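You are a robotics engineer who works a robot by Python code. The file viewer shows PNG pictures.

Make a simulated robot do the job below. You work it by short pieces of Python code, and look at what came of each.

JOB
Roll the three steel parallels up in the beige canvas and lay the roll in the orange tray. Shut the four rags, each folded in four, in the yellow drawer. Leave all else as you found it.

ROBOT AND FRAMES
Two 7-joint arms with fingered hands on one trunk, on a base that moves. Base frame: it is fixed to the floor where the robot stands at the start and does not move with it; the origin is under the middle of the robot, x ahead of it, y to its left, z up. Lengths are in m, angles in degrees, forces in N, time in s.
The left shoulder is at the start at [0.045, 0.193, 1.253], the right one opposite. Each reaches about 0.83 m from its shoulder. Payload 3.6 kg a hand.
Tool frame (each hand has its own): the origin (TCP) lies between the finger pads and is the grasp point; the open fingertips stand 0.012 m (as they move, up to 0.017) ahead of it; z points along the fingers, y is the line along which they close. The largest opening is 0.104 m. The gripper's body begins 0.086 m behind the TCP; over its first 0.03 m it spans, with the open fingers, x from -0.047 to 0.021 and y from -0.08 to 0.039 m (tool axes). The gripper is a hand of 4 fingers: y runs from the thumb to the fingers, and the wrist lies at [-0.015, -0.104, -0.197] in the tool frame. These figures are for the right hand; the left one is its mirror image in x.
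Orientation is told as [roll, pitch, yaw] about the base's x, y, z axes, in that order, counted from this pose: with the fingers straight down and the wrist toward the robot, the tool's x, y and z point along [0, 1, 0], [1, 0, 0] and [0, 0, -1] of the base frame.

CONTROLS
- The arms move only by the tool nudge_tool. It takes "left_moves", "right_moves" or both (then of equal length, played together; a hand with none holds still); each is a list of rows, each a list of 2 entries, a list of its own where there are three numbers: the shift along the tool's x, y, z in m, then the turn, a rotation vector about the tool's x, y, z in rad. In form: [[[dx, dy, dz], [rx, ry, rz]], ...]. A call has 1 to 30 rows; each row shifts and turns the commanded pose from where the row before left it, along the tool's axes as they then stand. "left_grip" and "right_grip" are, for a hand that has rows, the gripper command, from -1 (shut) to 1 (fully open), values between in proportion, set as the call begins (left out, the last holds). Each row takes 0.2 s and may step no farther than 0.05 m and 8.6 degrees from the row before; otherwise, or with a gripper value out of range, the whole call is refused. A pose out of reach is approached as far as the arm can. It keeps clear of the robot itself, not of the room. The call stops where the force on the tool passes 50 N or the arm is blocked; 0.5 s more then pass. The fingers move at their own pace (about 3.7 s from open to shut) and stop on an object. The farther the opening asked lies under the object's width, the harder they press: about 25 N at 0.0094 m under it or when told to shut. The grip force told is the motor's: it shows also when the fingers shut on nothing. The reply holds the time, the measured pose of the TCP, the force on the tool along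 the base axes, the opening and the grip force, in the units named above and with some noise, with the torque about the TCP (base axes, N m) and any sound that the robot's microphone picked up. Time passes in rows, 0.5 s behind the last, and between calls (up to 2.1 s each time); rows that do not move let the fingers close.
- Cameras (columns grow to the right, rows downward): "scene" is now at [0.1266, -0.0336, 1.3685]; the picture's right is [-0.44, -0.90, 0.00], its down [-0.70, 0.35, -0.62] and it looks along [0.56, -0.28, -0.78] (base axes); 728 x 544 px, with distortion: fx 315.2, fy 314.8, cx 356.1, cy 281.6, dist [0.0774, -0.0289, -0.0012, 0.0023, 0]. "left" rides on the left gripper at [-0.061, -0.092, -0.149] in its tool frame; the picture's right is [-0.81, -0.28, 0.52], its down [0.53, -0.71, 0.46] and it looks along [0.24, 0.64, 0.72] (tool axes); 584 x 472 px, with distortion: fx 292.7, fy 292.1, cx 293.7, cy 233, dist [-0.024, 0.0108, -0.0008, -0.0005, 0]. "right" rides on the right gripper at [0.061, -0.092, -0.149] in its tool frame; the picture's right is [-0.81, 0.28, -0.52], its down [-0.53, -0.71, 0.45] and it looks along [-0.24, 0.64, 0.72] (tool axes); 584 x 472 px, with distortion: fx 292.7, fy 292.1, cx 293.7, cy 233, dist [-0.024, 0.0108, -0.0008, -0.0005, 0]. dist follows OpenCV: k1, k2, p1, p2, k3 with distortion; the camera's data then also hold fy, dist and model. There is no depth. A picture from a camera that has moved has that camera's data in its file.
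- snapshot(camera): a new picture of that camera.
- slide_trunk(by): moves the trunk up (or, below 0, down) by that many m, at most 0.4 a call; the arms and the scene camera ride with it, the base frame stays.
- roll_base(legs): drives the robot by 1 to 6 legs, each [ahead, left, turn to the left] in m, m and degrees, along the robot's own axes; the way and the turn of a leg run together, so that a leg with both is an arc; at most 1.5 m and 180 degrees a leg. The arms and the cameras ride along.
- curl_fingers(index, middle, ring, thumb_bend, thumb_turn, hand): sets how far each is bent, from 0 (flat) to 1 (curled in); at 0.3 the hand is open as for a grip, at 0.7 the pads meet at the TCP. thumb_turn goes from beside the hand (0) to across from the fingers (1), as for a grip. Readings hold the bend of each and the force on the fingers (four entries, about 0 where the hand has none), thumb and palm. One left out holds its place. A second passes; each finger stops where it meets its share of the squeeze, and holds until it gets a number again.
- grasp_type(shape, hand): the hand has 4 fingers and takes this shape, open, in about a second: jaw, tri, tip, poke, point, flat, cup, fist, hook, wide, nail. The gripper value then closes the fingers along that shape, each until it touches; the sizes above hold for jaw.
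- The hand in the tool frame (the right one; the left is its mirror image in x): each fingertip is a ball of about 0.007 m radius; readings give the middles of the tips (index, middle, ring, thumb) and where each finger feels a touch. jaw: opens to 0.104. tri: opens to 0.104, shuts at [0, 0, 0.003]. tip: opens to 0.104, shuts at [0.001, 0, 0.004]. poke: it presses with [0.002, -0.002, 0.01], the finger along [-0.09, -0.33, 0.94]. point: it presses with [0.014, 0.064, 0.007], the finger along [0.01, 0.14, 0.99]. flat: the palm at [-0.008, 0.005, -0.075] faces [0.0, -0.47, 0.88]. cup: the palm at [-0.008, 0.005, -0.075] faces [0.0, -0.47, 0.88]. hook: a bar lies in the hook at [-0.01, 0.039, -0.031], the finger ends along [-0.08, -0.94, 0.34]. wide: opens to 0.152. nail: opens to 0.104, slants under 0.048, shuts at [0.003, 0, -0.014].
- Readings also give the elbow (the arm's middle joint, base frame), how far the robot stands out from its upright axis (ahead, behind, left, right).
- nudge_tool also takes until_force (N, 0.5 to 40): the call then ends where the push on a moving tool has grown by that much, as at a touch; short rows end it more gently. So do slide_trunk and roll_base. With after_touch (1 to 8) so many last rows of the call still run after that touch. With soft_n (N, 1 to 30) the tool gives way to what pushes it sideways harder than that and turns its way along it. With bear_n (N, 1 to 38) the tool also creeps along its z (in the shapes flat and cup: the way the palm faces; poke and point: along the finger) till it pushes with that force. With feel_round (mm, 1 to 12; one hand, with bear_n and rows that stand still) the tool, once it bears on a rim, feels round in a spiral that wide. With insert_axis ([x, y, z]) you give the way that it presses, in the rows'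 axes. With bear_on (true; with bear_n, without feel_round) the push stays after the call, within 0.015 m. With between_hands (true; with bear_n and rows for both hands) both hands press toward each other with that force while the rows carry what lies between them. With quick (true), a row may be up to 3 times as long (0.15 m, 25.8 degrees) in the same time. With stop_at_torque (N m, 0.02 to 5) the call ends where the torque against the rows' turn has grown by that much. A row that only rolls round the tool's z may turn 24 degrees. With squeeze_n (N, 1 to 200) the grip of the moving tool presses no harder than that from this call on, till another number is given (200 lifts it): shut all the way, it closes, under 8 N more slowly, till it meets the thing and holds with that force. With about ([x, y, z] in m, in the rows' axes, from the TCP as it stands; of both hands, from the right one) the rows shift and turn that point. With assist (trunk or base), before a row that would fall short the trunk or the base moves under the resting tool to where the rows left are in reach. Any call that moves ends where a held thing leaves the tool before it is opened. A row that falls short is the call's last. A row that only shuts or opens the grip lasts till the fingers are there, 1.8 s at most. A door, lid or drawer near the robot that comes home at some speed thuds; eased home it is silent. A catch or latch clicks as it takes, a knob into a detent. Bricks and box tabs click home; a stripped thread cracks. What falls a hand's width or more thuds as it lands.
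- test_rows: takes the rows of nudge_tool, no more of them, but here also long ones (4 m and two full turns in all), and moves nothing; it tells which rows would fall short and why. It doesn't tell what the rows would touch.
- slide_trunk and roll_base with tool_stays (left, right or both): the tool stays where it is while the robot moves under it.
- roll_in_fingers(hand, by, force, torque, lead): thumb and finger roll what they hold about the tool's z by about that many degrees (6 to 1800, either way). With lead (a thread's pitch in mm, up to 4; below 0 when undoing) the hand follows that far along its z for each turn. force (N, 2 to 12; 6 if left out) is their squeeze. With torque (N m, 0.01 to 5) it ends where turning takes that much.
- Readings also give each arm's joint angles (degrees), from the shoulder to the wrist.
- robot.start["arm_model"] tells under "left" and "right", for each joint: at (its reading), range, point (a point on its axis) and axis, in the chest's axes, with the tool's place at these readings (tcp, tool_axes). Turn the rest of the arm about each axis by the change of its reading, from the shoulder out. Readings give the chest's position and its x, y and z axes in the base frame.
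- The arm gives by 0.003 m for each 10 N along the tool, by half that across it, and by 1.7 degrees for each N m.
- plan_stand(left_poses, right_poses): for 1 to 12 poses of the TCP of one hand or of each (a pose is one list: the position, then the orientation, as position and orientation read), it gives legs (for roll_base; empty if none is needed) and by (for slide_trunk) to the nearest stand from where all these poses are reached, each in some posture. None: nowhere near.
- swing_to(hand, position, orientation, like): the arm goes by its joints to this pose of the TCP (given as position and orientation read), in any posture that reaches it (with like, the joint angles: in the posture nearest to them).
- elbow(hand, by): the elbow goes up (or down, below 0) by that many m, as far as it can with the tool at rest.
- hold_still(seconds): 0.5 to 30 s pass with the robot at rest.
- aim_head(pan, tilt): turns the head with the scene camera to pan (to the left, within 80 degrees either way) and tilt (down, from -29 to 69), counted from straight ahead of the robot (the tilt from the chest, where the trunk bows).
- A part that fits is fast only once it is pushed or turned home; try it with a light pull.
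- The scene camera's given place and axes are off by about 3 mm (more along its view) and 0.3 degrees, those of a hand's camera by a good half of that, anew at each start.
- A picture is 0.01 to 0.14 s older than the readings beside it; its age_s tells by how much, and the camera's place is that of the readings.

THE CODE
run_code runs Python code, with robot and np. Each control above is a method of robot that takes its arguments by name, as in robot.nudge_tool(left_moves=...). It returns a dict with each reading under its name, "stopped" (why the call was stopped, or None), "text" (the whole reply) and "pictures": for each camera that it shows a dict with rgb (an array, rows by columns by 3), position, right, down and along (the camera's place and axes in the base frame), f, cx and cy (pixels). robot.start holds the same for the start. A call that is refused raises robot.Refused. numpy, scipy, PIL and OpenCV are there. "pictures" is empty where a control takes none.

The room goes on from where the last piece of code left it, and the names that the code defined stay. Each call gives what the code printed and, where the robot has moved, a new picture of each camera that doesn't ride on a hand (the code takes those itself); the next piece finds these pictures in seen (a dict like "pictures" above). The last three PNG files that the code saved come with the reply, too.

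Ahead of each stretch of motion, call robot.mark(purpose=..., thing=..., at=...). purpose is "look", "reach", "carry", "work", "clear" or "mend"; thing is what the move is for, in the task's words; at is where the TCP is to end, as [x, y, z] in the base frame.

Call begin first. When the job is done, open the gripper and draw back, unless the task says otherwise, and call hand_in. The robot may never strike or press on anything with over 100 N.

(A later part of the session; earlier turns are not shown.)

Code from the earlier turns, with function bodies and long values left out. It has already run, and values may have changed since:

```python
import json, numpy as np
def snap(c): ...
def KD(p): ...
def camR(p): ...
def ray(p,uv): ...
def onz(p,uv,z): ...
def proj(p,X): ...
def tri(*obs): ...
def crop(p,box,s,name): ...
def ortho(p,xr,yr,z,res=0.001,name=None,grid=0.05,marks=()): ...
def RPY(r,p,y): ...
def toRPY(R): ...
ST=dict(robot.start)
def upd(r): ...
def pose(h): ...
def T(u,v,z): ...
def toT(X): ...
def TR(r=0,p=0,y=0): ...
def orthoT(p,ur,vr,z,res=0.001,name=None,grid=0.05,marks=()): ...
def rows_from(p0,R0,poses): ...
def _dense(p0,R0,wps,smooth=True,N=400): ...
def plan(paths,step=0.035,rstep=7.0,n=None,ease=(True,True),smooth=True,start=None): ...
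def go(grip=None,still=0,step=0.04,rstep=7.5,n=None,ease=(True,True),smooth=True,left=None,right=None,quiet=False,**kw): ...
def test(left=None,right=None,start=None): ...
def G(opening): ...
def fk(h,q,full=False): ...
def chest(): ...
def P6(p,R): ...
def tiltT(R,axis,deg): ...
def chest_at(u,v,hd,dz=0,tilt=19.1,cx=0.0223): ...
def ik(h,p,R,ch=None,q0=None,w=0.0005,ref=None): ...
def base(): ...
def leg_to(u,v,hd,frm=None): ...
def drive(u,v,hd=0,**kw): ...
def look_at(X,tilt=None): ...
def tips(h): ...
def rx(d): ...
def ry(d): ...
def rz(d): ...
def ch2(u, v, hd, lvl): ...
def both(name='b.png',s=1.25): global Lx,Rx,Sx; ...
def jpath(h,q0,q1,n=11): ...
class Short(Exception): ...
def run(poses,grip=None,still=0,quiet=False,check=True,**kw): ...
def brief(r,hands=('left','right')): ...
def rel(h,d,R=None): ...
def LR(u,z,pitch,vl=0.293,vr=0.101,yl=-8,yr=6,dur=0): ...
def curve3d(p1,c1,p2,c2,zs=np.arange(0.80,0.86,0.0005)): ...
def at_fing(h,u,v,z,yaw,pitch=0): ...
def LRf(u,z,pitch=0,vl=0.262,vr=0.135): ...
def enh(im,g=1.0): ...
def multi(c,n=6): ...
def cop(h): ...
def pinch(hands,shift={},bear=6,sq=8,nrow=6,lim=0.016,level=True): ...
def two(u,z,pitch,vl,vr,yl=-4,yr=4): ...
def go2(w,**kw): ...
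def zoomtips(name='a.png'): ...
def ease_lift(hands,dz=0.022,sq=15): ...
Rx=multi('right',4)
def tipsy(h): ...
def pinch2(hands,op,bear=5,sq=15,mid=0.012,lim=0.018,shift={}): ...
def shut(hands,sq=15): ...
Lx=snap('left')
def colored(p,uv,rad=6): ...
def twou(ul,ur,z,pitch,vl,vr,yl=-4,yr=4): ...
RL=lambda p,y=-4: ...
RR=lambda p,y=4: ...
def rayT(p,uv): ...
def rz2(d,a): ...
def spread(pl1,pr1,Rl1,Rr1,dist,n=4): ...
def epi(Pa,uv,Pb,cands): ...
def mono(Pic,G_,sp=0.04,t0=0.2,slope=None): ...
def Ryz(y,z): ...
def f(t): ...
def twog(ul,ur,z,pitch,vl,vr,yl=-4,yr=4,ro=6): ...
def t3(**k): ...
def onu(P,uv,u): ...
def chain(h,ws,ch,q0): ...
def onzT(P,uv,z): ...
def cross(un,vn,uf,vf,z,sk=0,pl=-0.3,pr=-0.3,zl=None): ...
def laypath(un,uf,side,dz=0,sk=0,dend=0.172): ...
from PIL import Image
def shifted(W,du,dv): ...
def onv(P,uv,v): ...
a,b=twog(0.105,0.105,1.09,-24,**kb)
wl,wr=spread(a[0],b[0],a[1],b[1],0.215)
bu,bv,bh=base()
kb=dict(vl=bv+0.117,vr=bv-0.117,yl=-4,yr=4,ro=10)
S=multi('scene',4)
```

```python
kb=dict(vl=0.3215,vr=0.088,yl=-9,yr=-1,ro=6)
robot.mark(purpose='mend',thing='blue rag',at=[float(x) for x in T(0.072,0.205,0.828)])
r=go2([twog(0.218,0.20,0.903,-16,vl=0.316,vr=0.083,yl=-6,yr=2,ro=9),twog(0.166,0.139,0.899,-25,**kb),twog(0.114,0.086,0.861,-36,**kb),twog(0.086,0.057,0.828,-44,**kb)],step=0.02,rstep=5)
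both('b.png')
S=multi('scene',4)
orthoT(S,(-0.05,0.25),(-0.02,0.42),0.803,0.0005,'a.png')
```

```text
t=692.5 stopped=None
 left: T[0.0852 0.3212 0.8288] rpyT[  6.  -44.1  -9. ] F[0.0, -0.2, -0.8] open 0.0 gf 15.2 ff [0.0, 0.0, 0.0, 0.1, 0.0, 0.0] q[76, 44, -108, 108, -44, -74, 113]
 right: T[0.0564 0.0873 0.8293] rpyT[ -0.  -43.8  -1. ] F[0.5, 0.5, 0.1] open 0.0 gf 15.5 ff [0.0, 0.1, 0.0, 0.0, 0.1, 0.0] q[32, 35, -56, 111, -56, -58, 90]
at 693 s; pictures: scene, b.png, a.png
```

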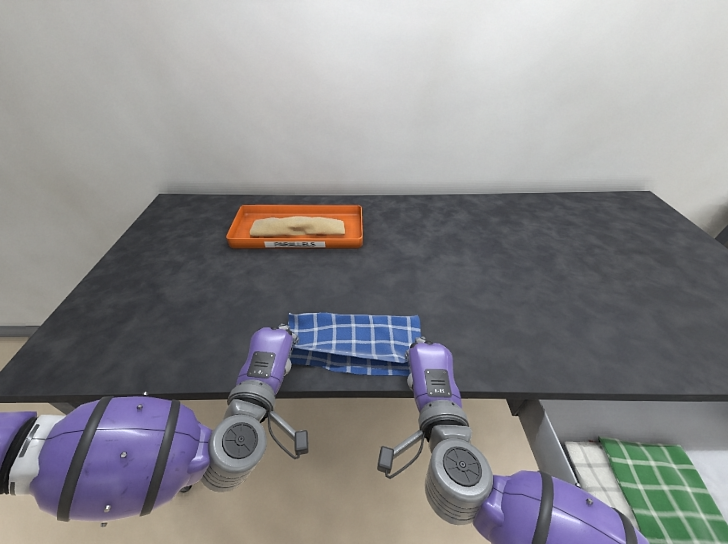

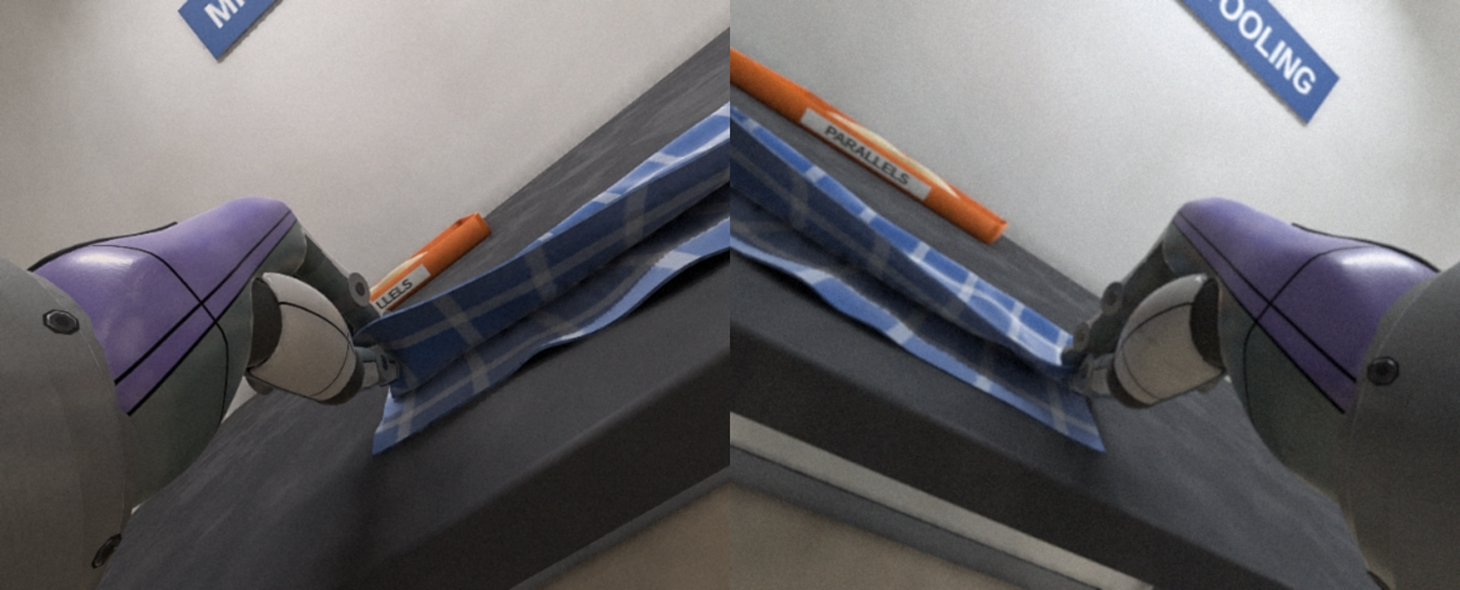

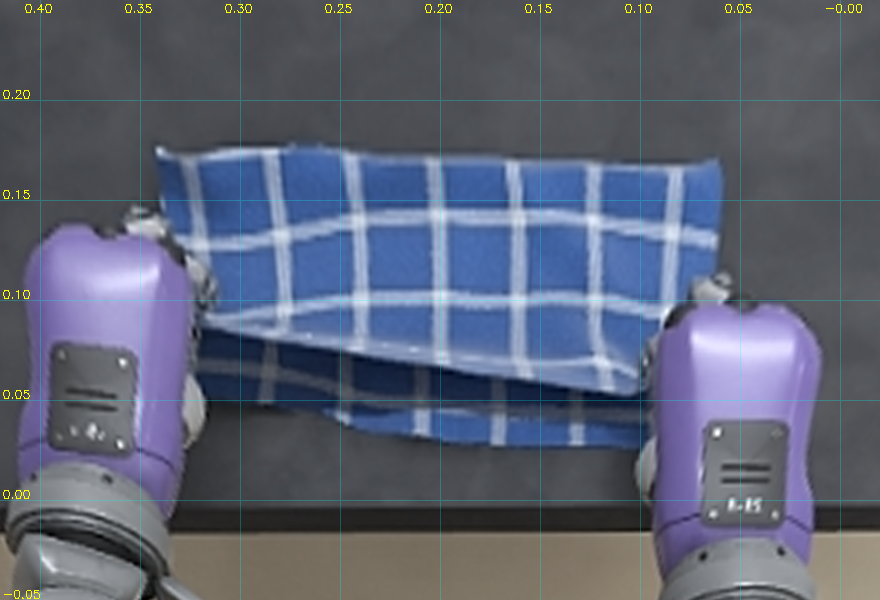

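```python
Lw=multi('left',6); Rw=multi('right',6); Sw=multi('scene',6)
Image.fromarray(np.hstack([enh(crop(Lw,(260,170,500,380),3.6,None)),enh(crop(Rw,(90,170,330,380),3.6,None))])).save('a.png')
Image.fromarray(enh(crop(Sw,(270,300,440,390),8,None))).save('c1.png')
print(onzT(Lw,(299,362),0.803),onzT(Rw,(299,362),0.803))
```

```text
[0.0564 0.3376 0.803 ] [0.0303 0.0667 0.803 ]
at 693 s; pictures: a.png, c1.png
```

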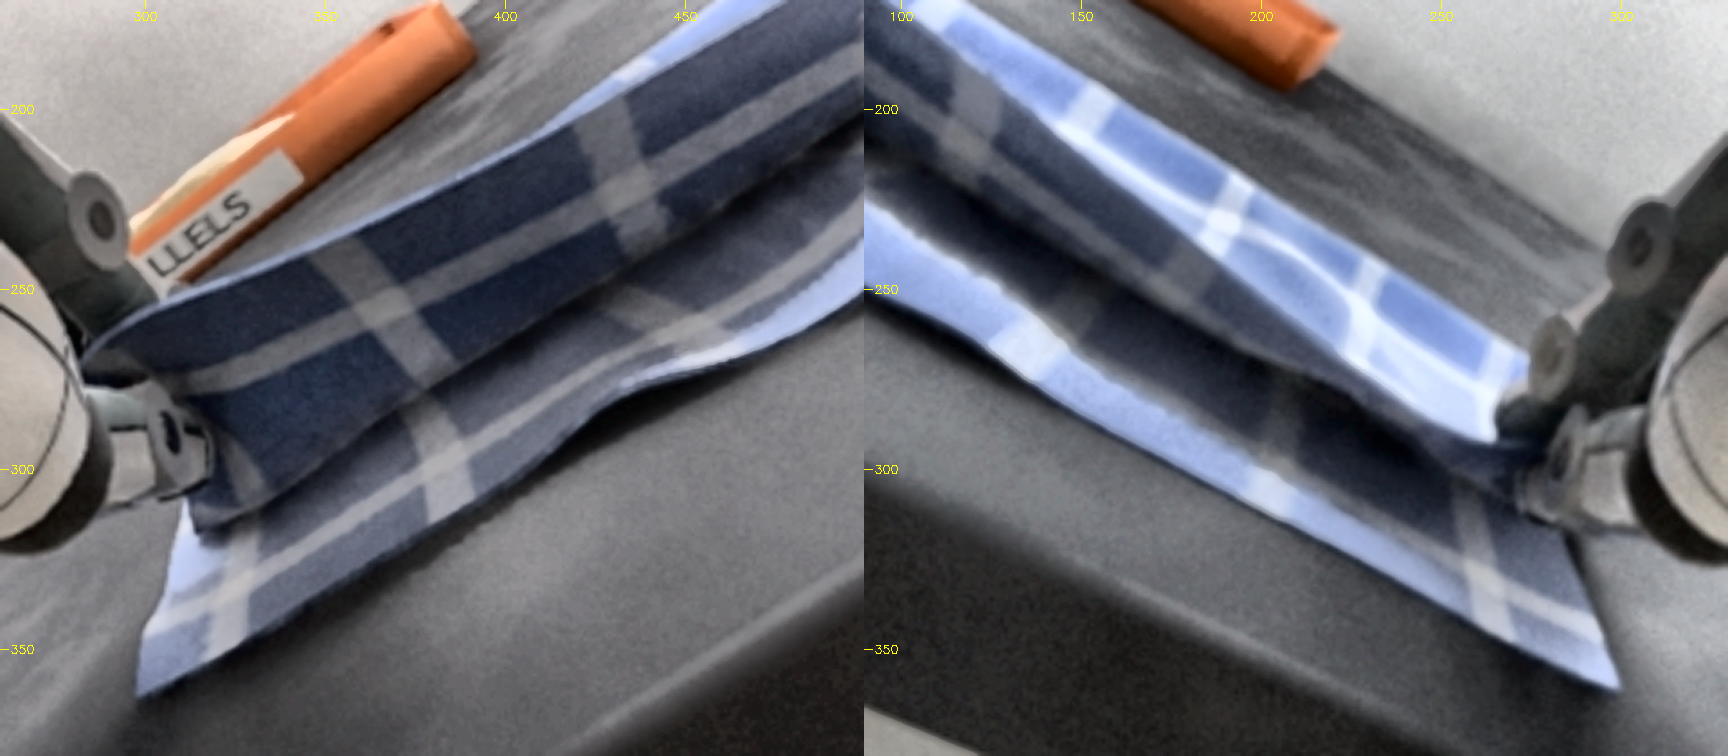

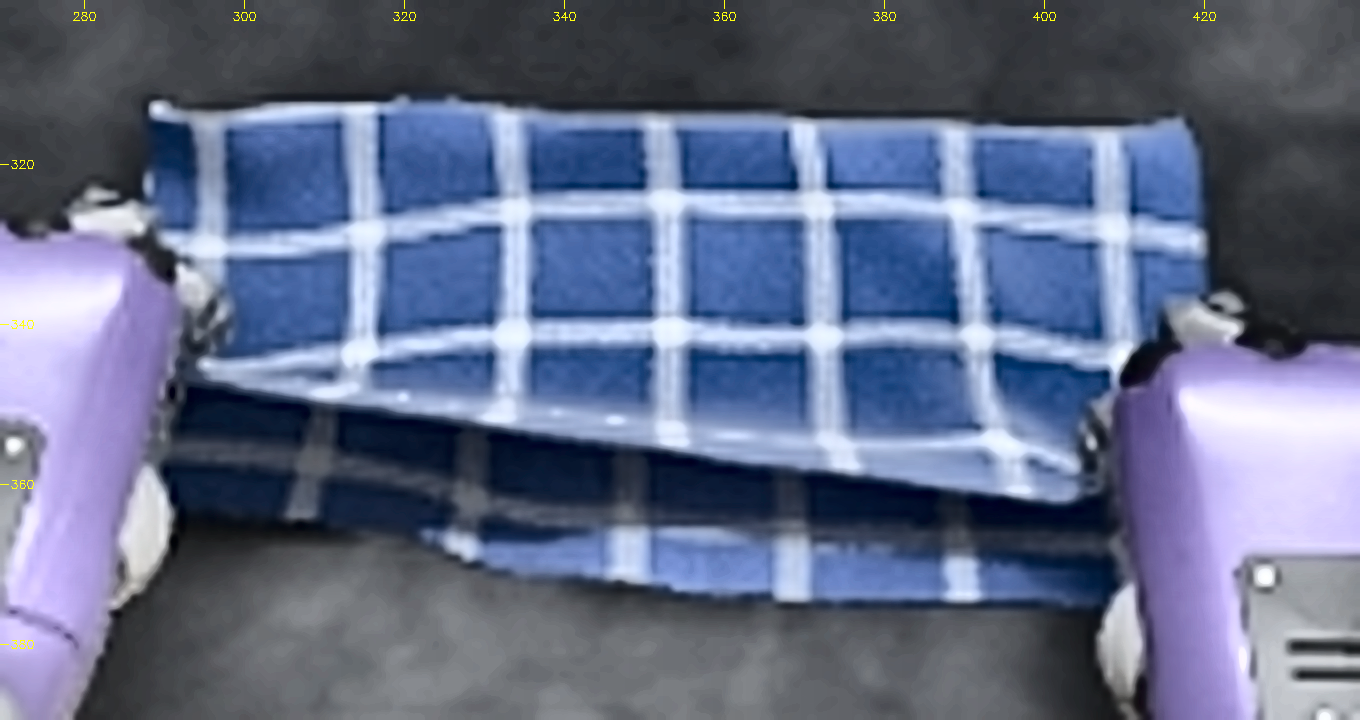

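```python
RLs=TR(0,0,-8)@rx(-35)@ry(4)
r=go(left=[(T(0.083,0.3215,0.823),RLs)],step=0.01,rstep=5)
r=go(left=[(T(0.083,0.3215,0.812),RLs)],step=0.003,until_force=2.0)
p,R=pose('left'); zt=toT(p)[2]; print(zt,ST['left_force'])
Lw=multi('left',3); Image.fromarray(enh(crop(Lw,(260,170,500,380),3.6,None))).save('a.png')
```

```text
t=693.6 stopped=None
 left: T[0.0838 0.3217 0.8223] rpyT[  3.9 -35.   -8. ] F[0.1, -0.1, -0.7] open 0.0 gf 15.1 ff [0.0, 0.0, 0.0, 0.0, 0.1, 0.0] q[80, 46, -107, 111, -32, -69, 109]
t=694.8 stopped=None
 left: T[0.0831 0.3219 0.8135] rpyT[  3.9 -35.2  -8. ] F[0.2, 0.0, 1.0] open 0.0 gf 14.9 ff [0.0, 0.0, 0.0, 0.1, 0.0, 0.0] q[79, 45, -107, 109, -33, -69, 110]
0.8135 [0.2, 0.0, 1.0]
at 695 s; pictures: scene, a.png
```

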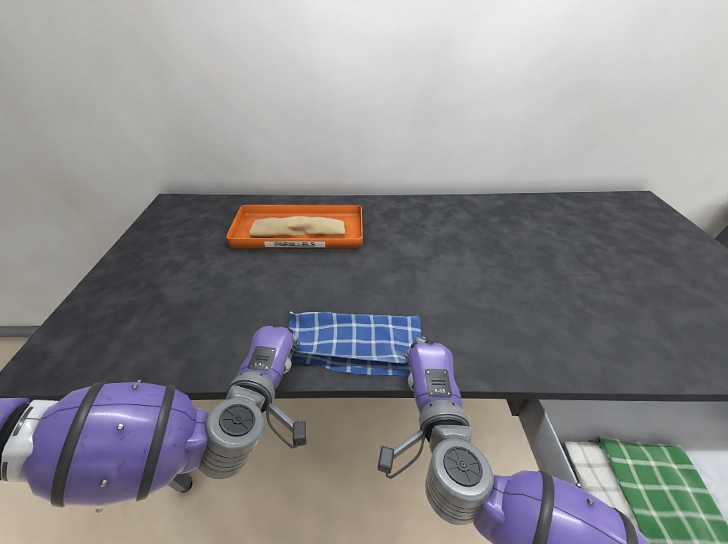

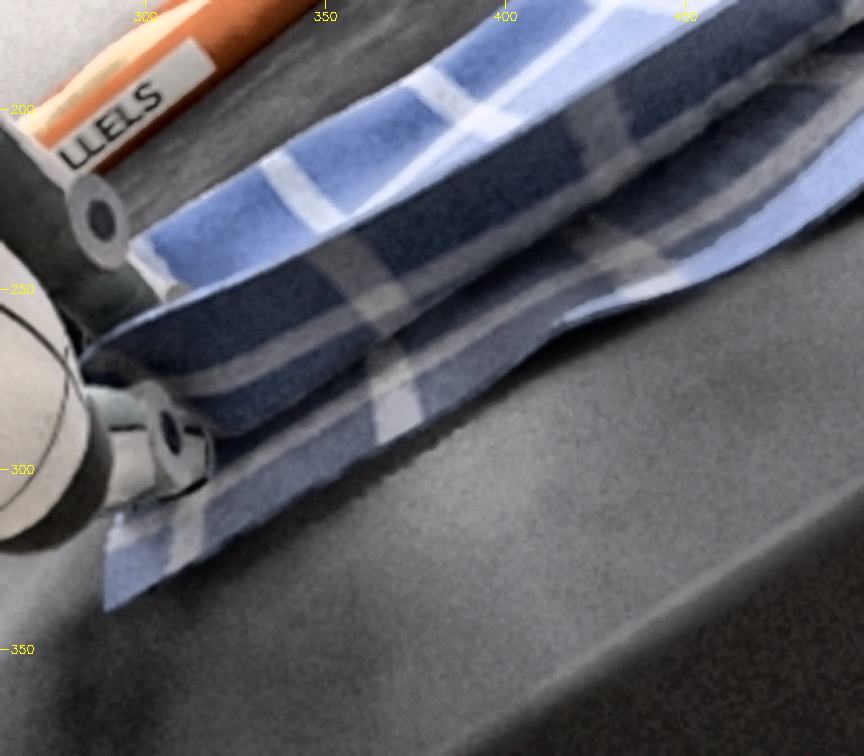

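```python
r=go(left=[(T(0.060,0.3225,0.8115),RLs)],step=0.008)
Lw=multi('left',3); Sw=multi('scene',4); Image.fromarray(enh(crop(Lw,(260,170,500,380),3.6,None))).save('c1.png')
orthoT(Sw,(-0.05,0.25),(-0.02,0.42),0.803,0.0005,'a.png')
```

```text
t=696.3 stopped=None
 left: T[0.0606 0.3217 0.8132] rpyT[  4.3 -35.1  -8.3] F[1.3, -0.7, 3.5] open 0.0 gf 15.0 ff [0.0, 0.1, 0.1, 0.0, 0.1, 0.0] q[77, 46, -108, 113, -35, -71, 109]
at 696 s; pictures: scene, c1.png, a.png
```

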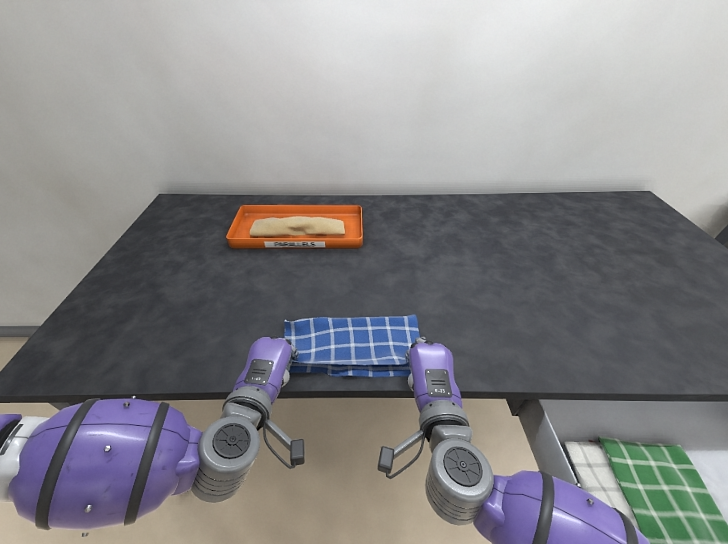

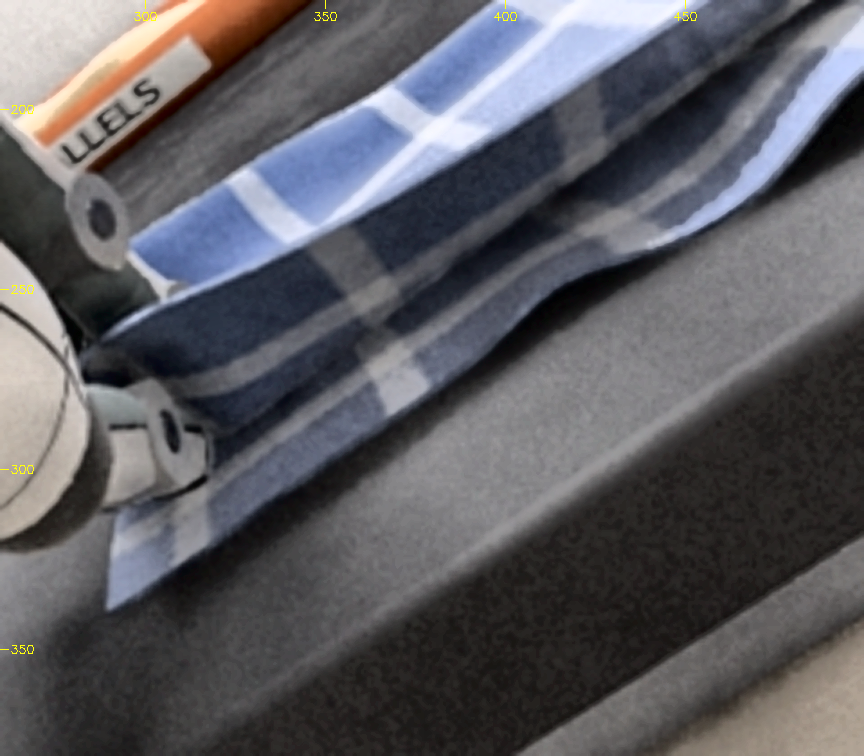

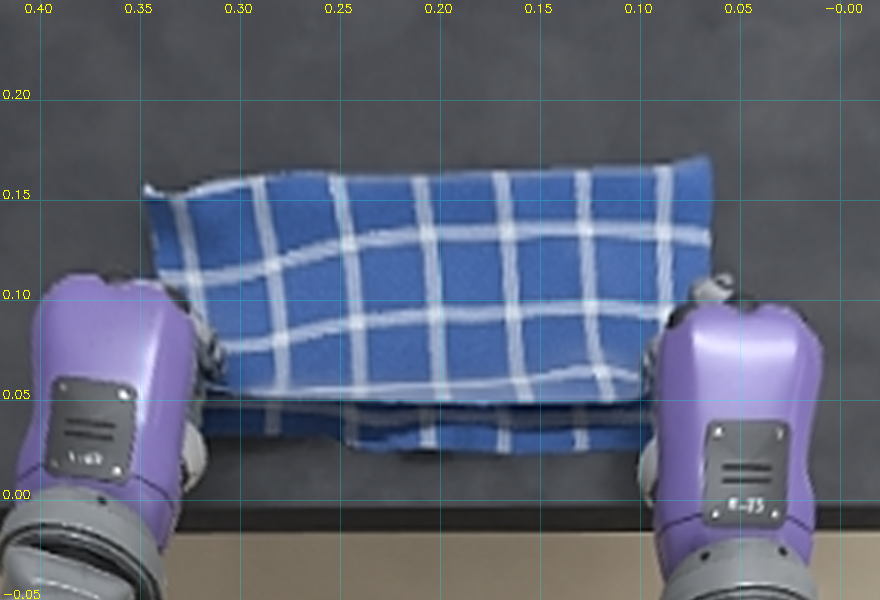

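```python
kb=dict(vl=0.3225,vr=0.087,yl=-6,yr=1,ro=3)
robot.mark(purpose='clear',thing='blue rag',at=[float(x) for x in T(0.02,0.2,0.90)])
r=go2([twog(0.060,0.051,0.828,-42,**kb)],step=0.012,rstep=5)
r=go2([twog(0.058,0.048,0.831,-43,**kb)],n=4,grip=G(0.028))
r=go2([twog(0.018,0.012,0.836,-42,**kb),two(0.0,0.86,-33,vl=0.335,vr=0.07,yl=-8,yr=8),two(0.025,0.90,-16,vl=0.35,vr=0.05,yl=-30,yr=32)],step=0.022,rstep=6)
S=multi('scene',6)
orthoT(S,(-0.05,0.25),(-0.02,0.42),0.804,0.0004,'a.png')
```

```text
t=697.1 stopped=None
 left: T[0.0584 0.3229 0.8251] rpyT[  3.  -41.4  -6.1] F[0.2, -0.4, -1.0] open 0.0 gf 15.5 ff [0.0, 0.0, 0.1, 0.0, 0.1, 0.1] q[75, 46, -109, 113, -42, -76, 113]
 right: T[0.0519 0.0878 0.8285] rpyT[ -0.  -42.4   0.9] F[0.4, 0.7, 0.1] open 0.0 gf 14.8 ff [0.1, 0.0, 0.0, 0.0, 0.0, 0.0] q[32, 37, -56, 113, -54, -57, 88]
t=698.8 stopped=None
 left: T[0.0585 0.3228 0.8312] rpyT[  2.8 -43.2  -6. ] F[0.1, 0.1, -0.9] open 0.0277 gf 0.1 ff [0.1, 0.0, 0.0, 0.1, 0.0, 0.0] q[74, 46, -108, 113, -44, -77, 114]
 right: T[0.0475 0.086  0.8307] rpyT[ -0.1 -42.9   0.9] F[0.4, 0.1, -0.1] open 0.03 gf 0.0 ff [0.0, 0.0, 0.0, 0.1, 0.1, 0.0] q[31, 37, -56, 114, -55, -57, 89]
t=701.3 stopped=None
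 left: T[0.0247 0.35   0.8995] rpyT[  0.  -15.9 -29.8] F[0.1, 0.3, -0.8] open 0.0277 gf 0.0 ff [0.0, 0.1, 0.1, 0.0, 0.1, 0.1] q[107, 68, -116, 129, 10, -34, 76]
 right: T[0.0254 0.0505 0.8998] rpyT[  0.3 -16.1  32. ] F[0.1, 0.3, -0.1] open 0.03 gf 0.1 ff [0.0, 0.1, 0.0, 0.0, 0.1, 0.0] q[62, 66, -63, 128, 28, -39, 43]
at 701 s; pictures: scene, a.png
```

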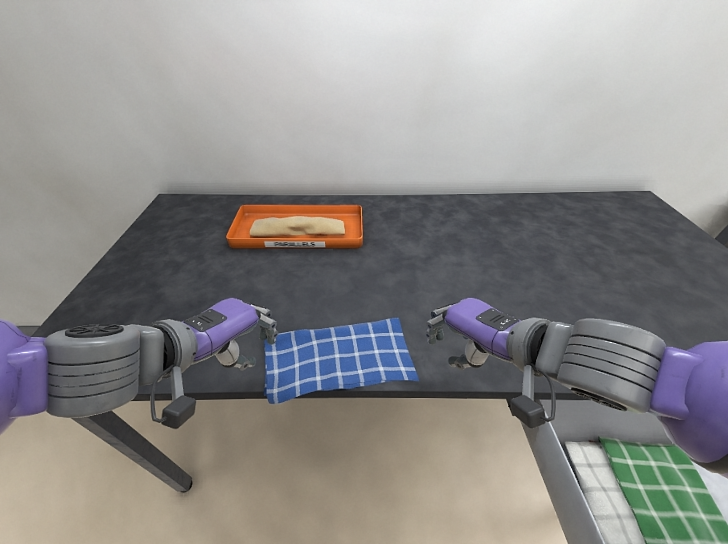

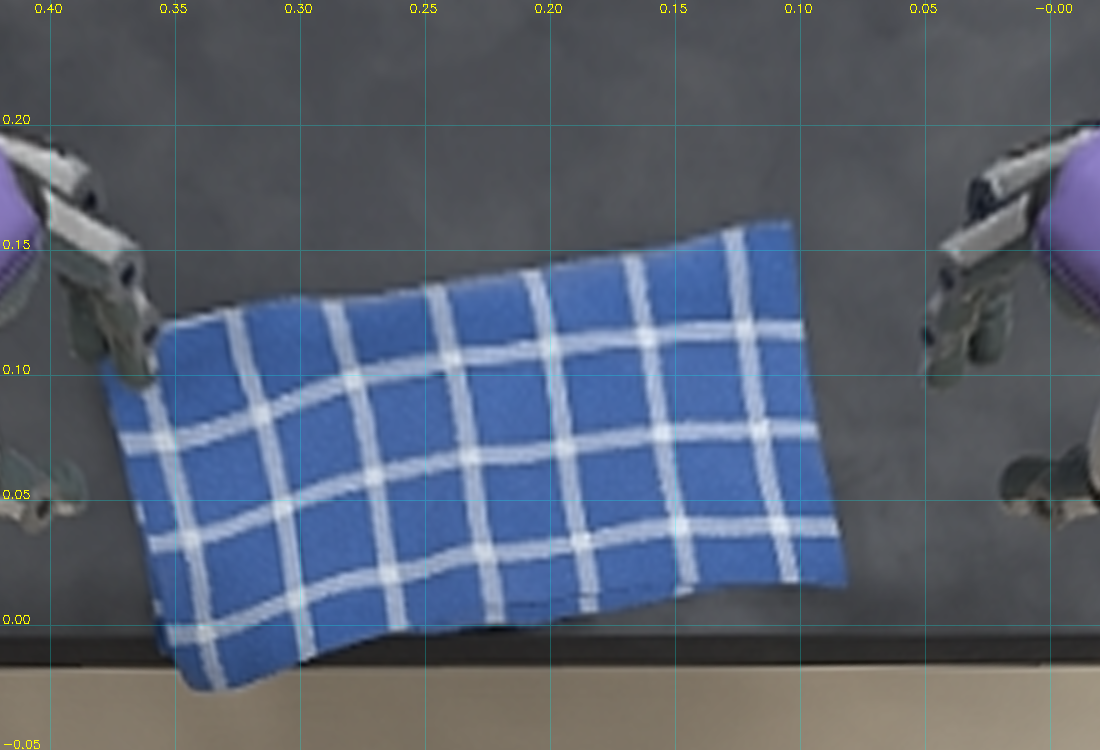

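```python
un,vn,uf,vf,sk=0.030,0.221,0.1145,0.240,11
W=[((T(0.027,0.29,0.885),TR(0,0,-62)@rx(-5)),(T(0.09,0.15,0.888),TR(0,0,74)@rx(-5))),cross(un,vn,uf,vf,0.84,sk,pr=0.05)]
test(left=[a for a,b in W+[cross(un,vn,uf,vf,0.8135,sk),cross(un,vn,uf,vf,0.96,5)]],right=[b for a,b in W+[cross(un,vn,uf,vf,0.8135,sk),cross(un,vn,uf,vf,0.96,5)]])
robot.mark(purpose='reach',thing='blue rag',at=[float(x) for x in T(un,vn,0.8135)])
r=go2(W,grip=G(0.04))
tq0={h:np.array(ST[h+'_wrist_torque']) for h in('left','right')}
both('b.png')
orthoT(Lx,(-0.05,0.20),(0.05,0.40),0.804,0.0005,'c1.png'); orthoT(Rx,(-0.05,0.20),(0.05,0.40),0.804,0.0005,'c2.png')
```

```text
every row is in reach
t=704.1 stopped=None
 left: T[0.0298 0.2195 0.8409] rpyT[  0.1  -0.4 -79.1] F[0.2, 0.3, -0.6] open 0.0395 gf 0.1 ff [0.0, 0.0, 0.0, 0.0, 0.0, 0.0] q[116, 32, -126, 98, 108, -20, -30]
 right: T[0.1137 0.2395 0.8395] rpyT[ -0.1   0.2 101. ] F[0.2, 0.1, -0.2] open 0.0405 gf 0.0 ff [0.0, 0.0, 0.0, 0.1, 0.1, 0.1] q[91, 10, -79, 51, 103, -65, -71]
at 704 s; pictures: scene, b.png, c1.png, c2.png
```

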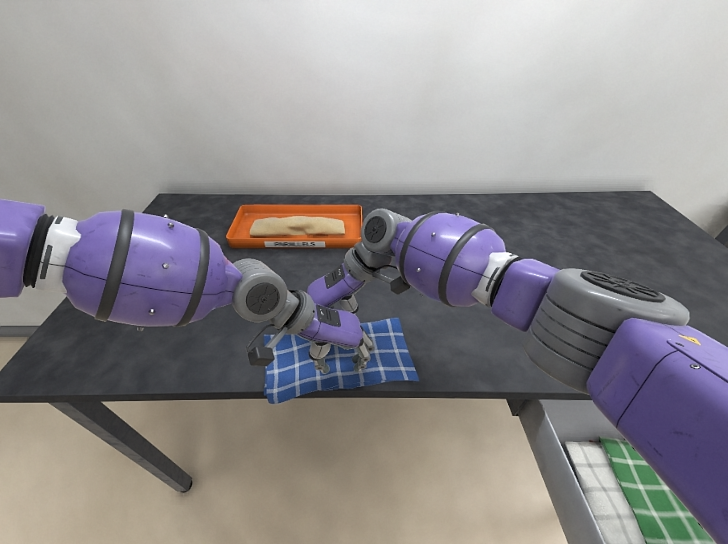

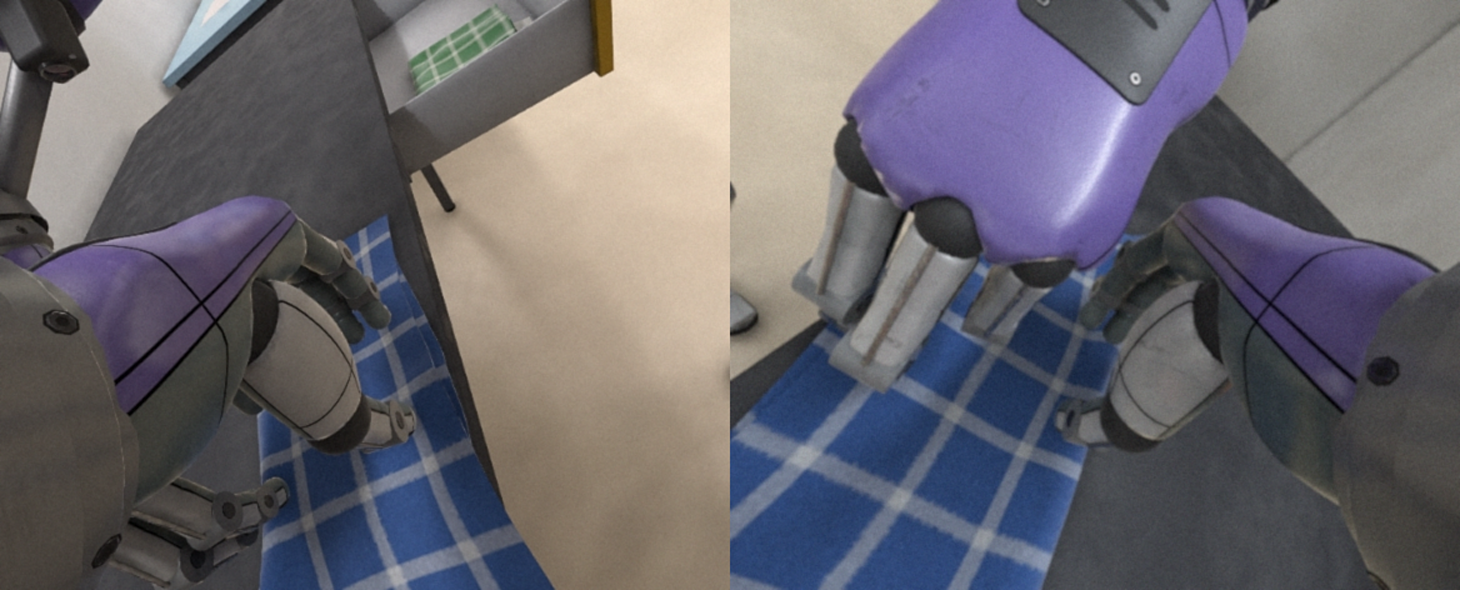

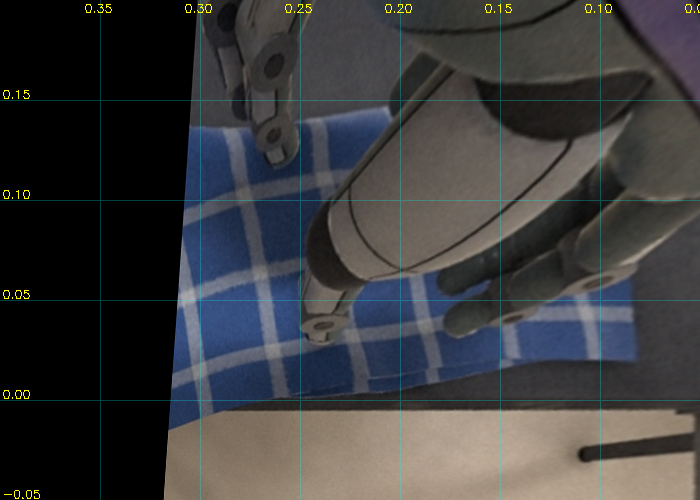

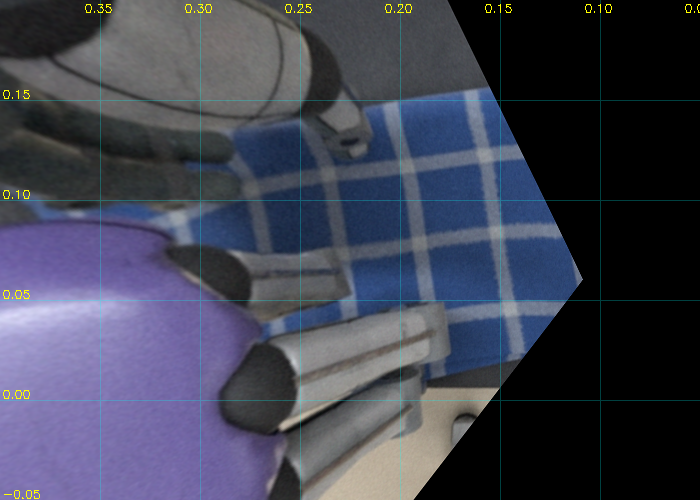

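```python
un,vn,uf,vf,sk=0.034,0.218,0.116,0.236,10
r=go2([cross(un,vn,uf,vf,0.8135,sk,pl=-0.45,pr=0.2)])
robot.mark(purpose='work',thing='blue rag',at=[float(x) for x in T(un,vn,0.811)])
r=pinch2(['left','right'],0.04,bear=5,mid=0.012)
both('b.png'); Sw=multi('scene',6); Lm=multi('left',4)
orthoT(Sw,(-0.05,0.22),(0.03,0.42),0.804,0.0005,'o.png'); Image.fromarray(enh(crop(Lm,(140,230,380,420),4.5,None))).save('c1.png')
```

```text
t=705.1 stopped=None
 left: T[0.0338 0.2189 0.8134] rpyT[ -0.   -0.4 -79.9] F[0.3, 0.1, 0.3] open 0.0395 gf 0.2 ff [0.1, 0.0, 0.1, 0.0, 0.0, 0.0] q[110, 31, -123, 94, 109, -21, -35]
 right: T[0.1166 0.2366 0.8133] rpyT[ -0.1   0.2 100.1] F[0.4, 0.4, 1.0] open 0.0405 gf 0.1 ff [0.0, 0.0, 0.0, 0.1, 0.1, 0.1] q[89, 8, -78, 46, 102, -64, -74]
cop {'left': (-0.0027, -0.009, -5.8), 'right': (0.0175, 0.0049, -6.7)} [array([0.0341, 0.2186, 0.8131]), array([0.1166, 0.2366, 0.8134])]
stage1 left [0.0346 0.2182 0.8128] [0.4, -0.8, 5.1] 0.0088 0.7 [[0.0106, 0.0047], [0.0098, 0.003], [-0.0116, 0.0023]]
stage1 right [0.1164 0.237  0.8133] [0.7, 0.8, 5.9] 0.0062 0.8 [[0.0079, 0.0031], [0.0081, 0.0033], [-0.0111, 0.0018]]
at 709 s; pictures: scene, b.png, o.png, c1.png
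```

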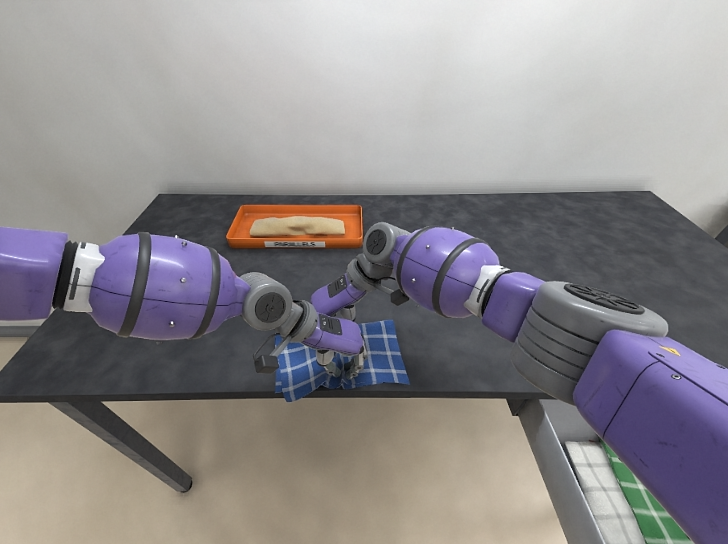

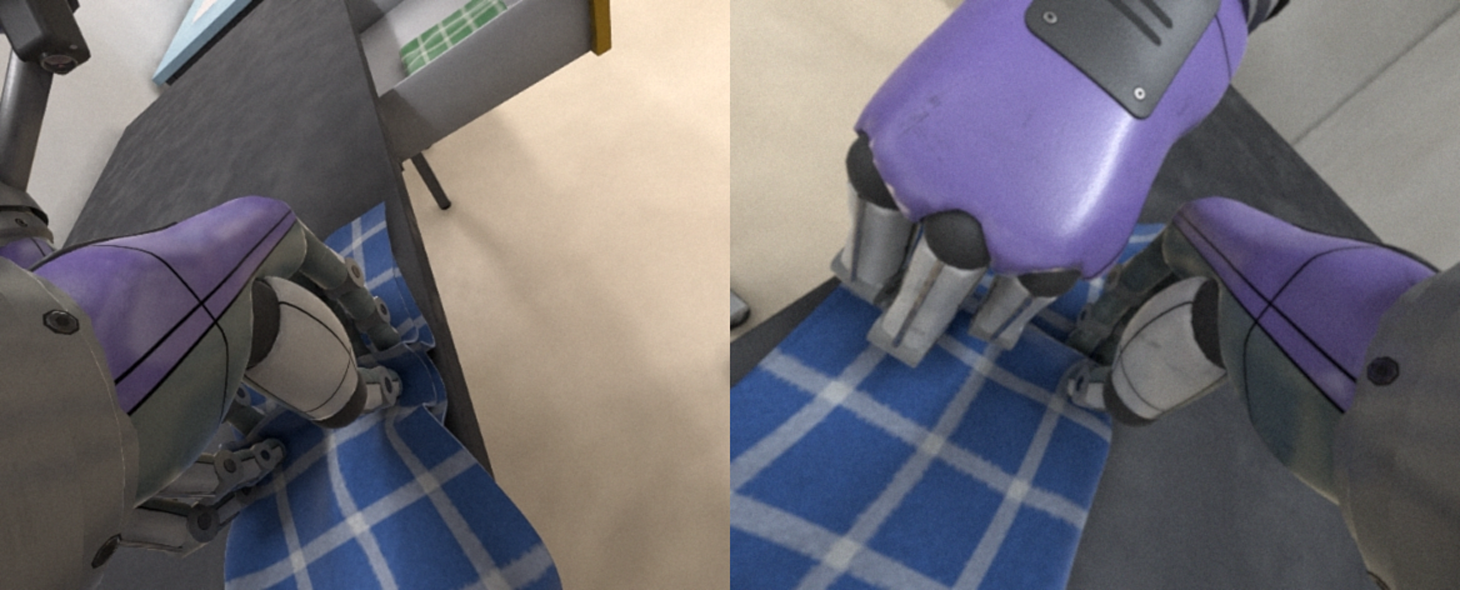

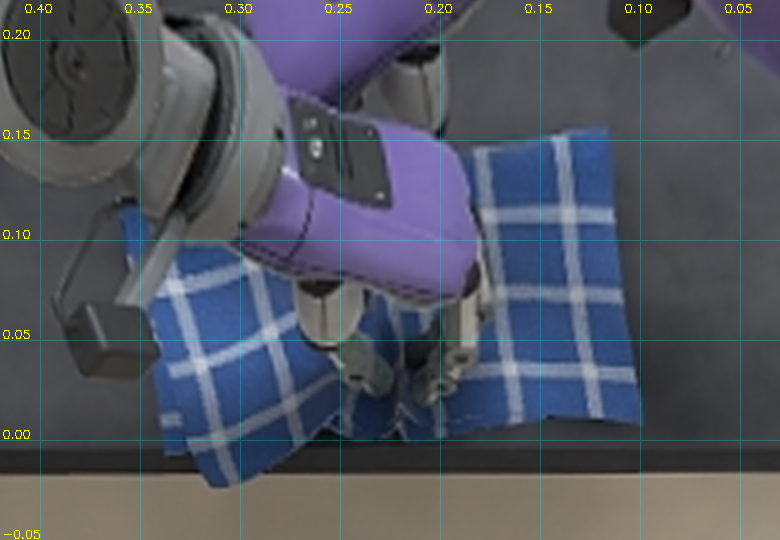

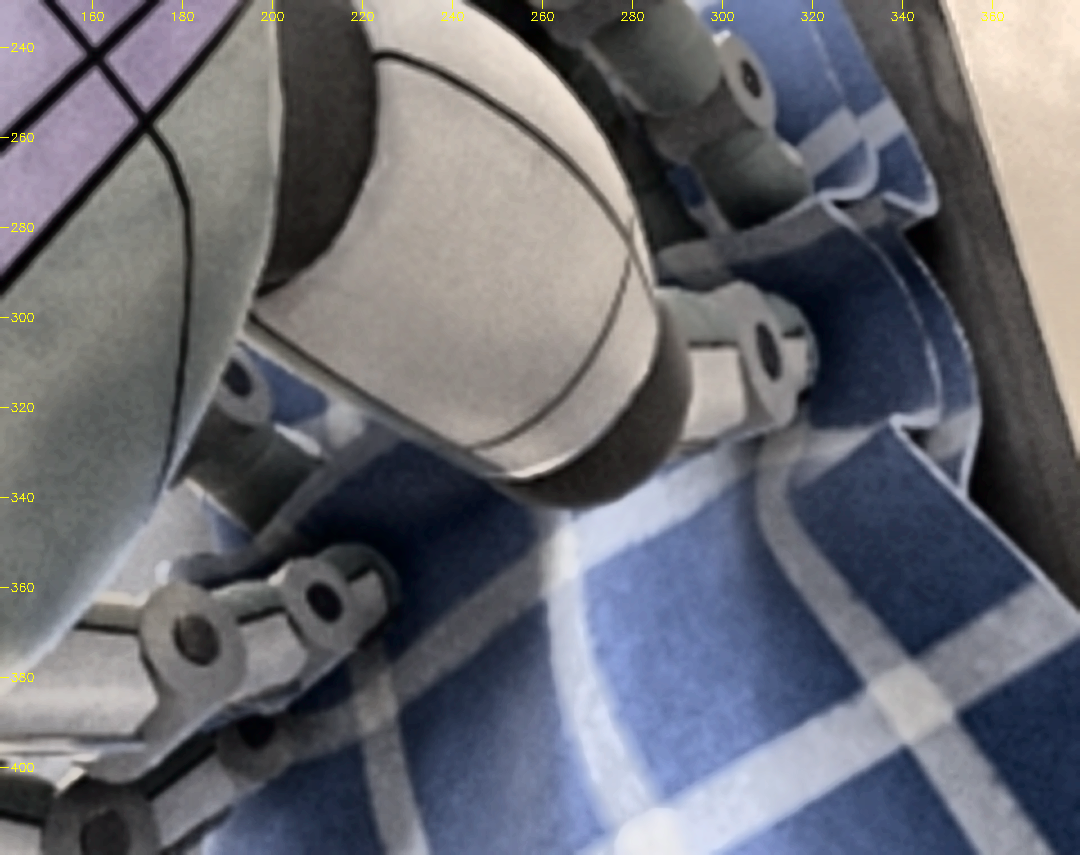

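```python
r=shut(['left','right'])
robot.mark(purpose='work',thing='blue rag',at=[float(x) for x in T(un,vn,0.975)])
r=go2([cross(un,vn,uf,vf,0.865,sk)],step=0.02)
both('b.png'); crop(multi('scene',4),(260,290,440,410),6,'c3.png')
```

```text
shut left [0.035  0.2185 0.8132] [0.7, 0.3, 4.2] 0.0063 14.8 [[0.0106, 0.0047], [0.0084, 0.0029], [-0.0078, 0.0016]] None
shut right [0.1165 0.2367 0.8134] [1.0, 0.5, 4.1] 0.0039 15.1 [[0.0078, 0.0036], [0.007, 0.0031], [-0.0079, 0.0014]] None
t=711.3 stopped=None
 left: T[0.0329 0.2183 0.863 ] rpyT[  0.   -0.3 -79.9] F[0.7, 0.1, -0.8] open 0.0062 gf 15.1 ff [0.0, 0.1, 0.0, 0.0, 0.1, 0.0] q[117, 33, -123, 99, 109, -23, -31]
 right: T[0.116  0.2353 0.8634] rpyT[  0.3  -0.3 100. ] F[0.0, 0.1, -0.2] open 0.0011 gf 15.1 ff [0.0, 0.0, 0.0, 0.1, 0.0, 0.0] q[92, 12, -77, 54, 102, -67, -68]
at 711 s; pictures: scene, b.png, c3.png
```

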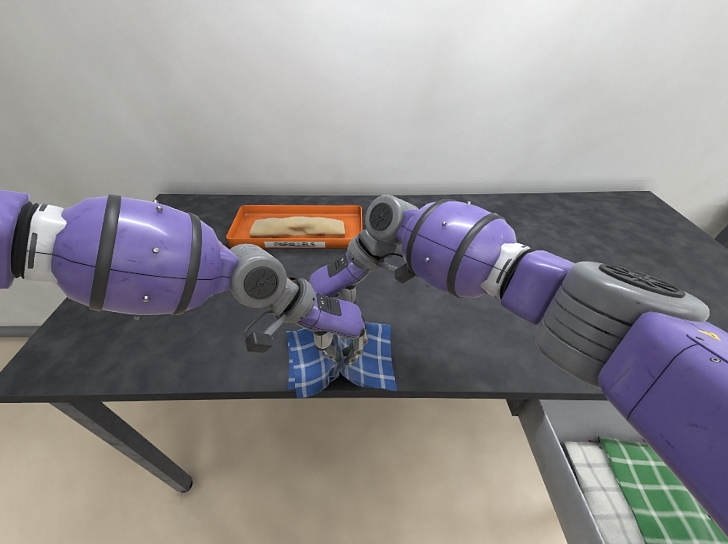

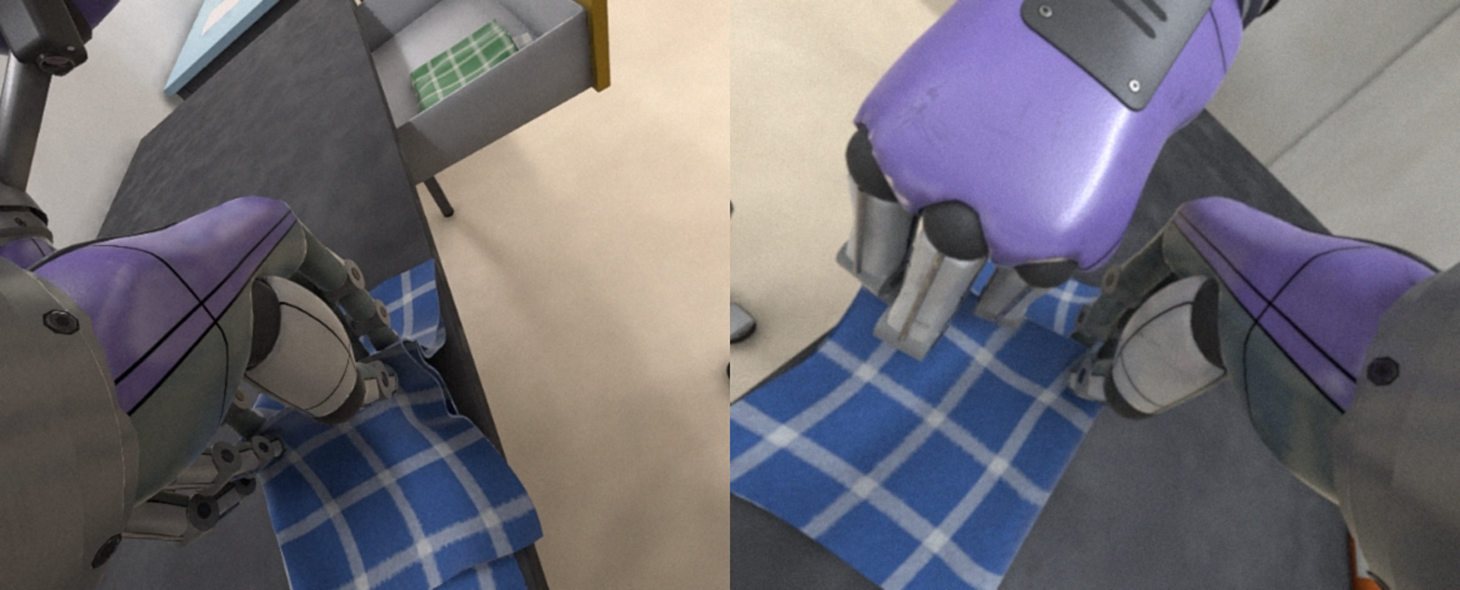

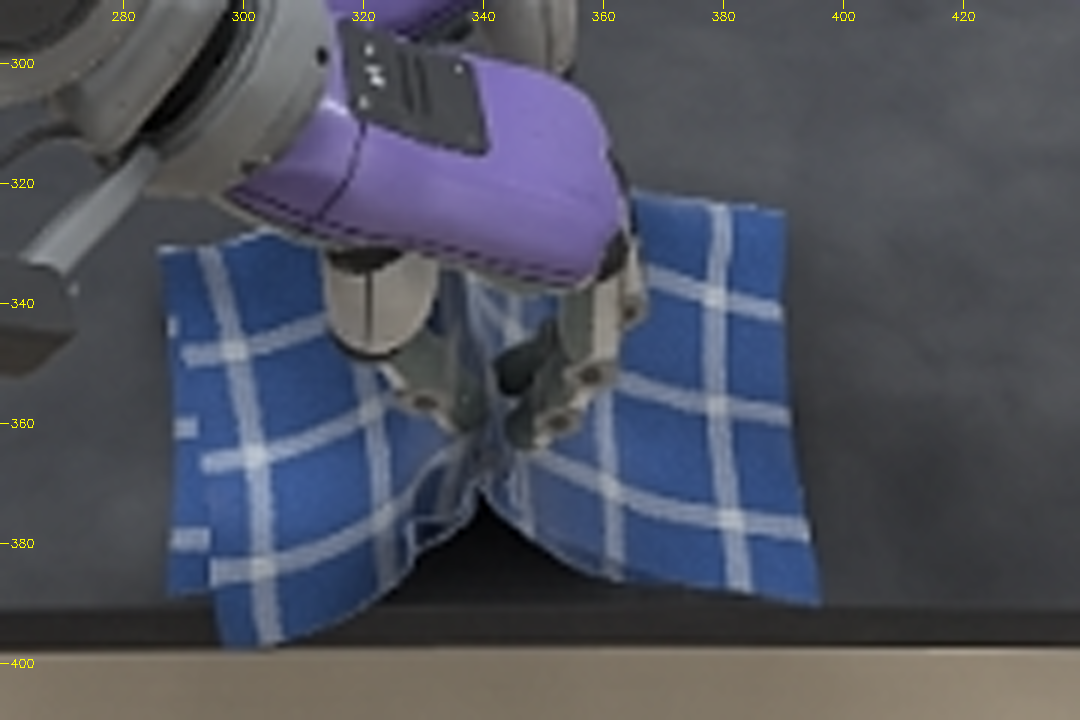

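```python
r=go2([cross(0.036,0.216,0.1195,0.226,0.92,6),cross(0.036,0.205,0.121,0.205,0.975,0)],step=0.024)
both('b.png'); Lw=multi('left',4); Rw=multi('right',4); Sw=multi('scene',4)
Image.fromarray(np.hstack([enh(crop(Lw,(180,240,450,450),3.2,None)),enh(crop(Rw,(50,210,320,420),3.2,None))])).save('a.png')
```

```text
t=713.1 stopped=None
 left: T[0.0363 0.2046 0.9755] rpyT[  0.   -0.3 -90.2] F[0.4, 0.1, -1.2] open 0.0062 gf 15.3 ff [0.0, 0.1, 0.0, 0.0, 0.0, 0.0] q[124, 35, -111, 100, 120, -42, -41]
 right: T[0.1205 0.2055 0.976 ] rpyT[-0.2 -0.2 89.9] F[0.2, 0.3, -0.4] open 0.0011 gf 15.2 ff [0.0, 0.0, 0.0, 0.0, 0.0, 0.0] q[101, 23, -75, 73, 101, -68, -46]
at 715 s; pictures: scene, b.png, a.png
```

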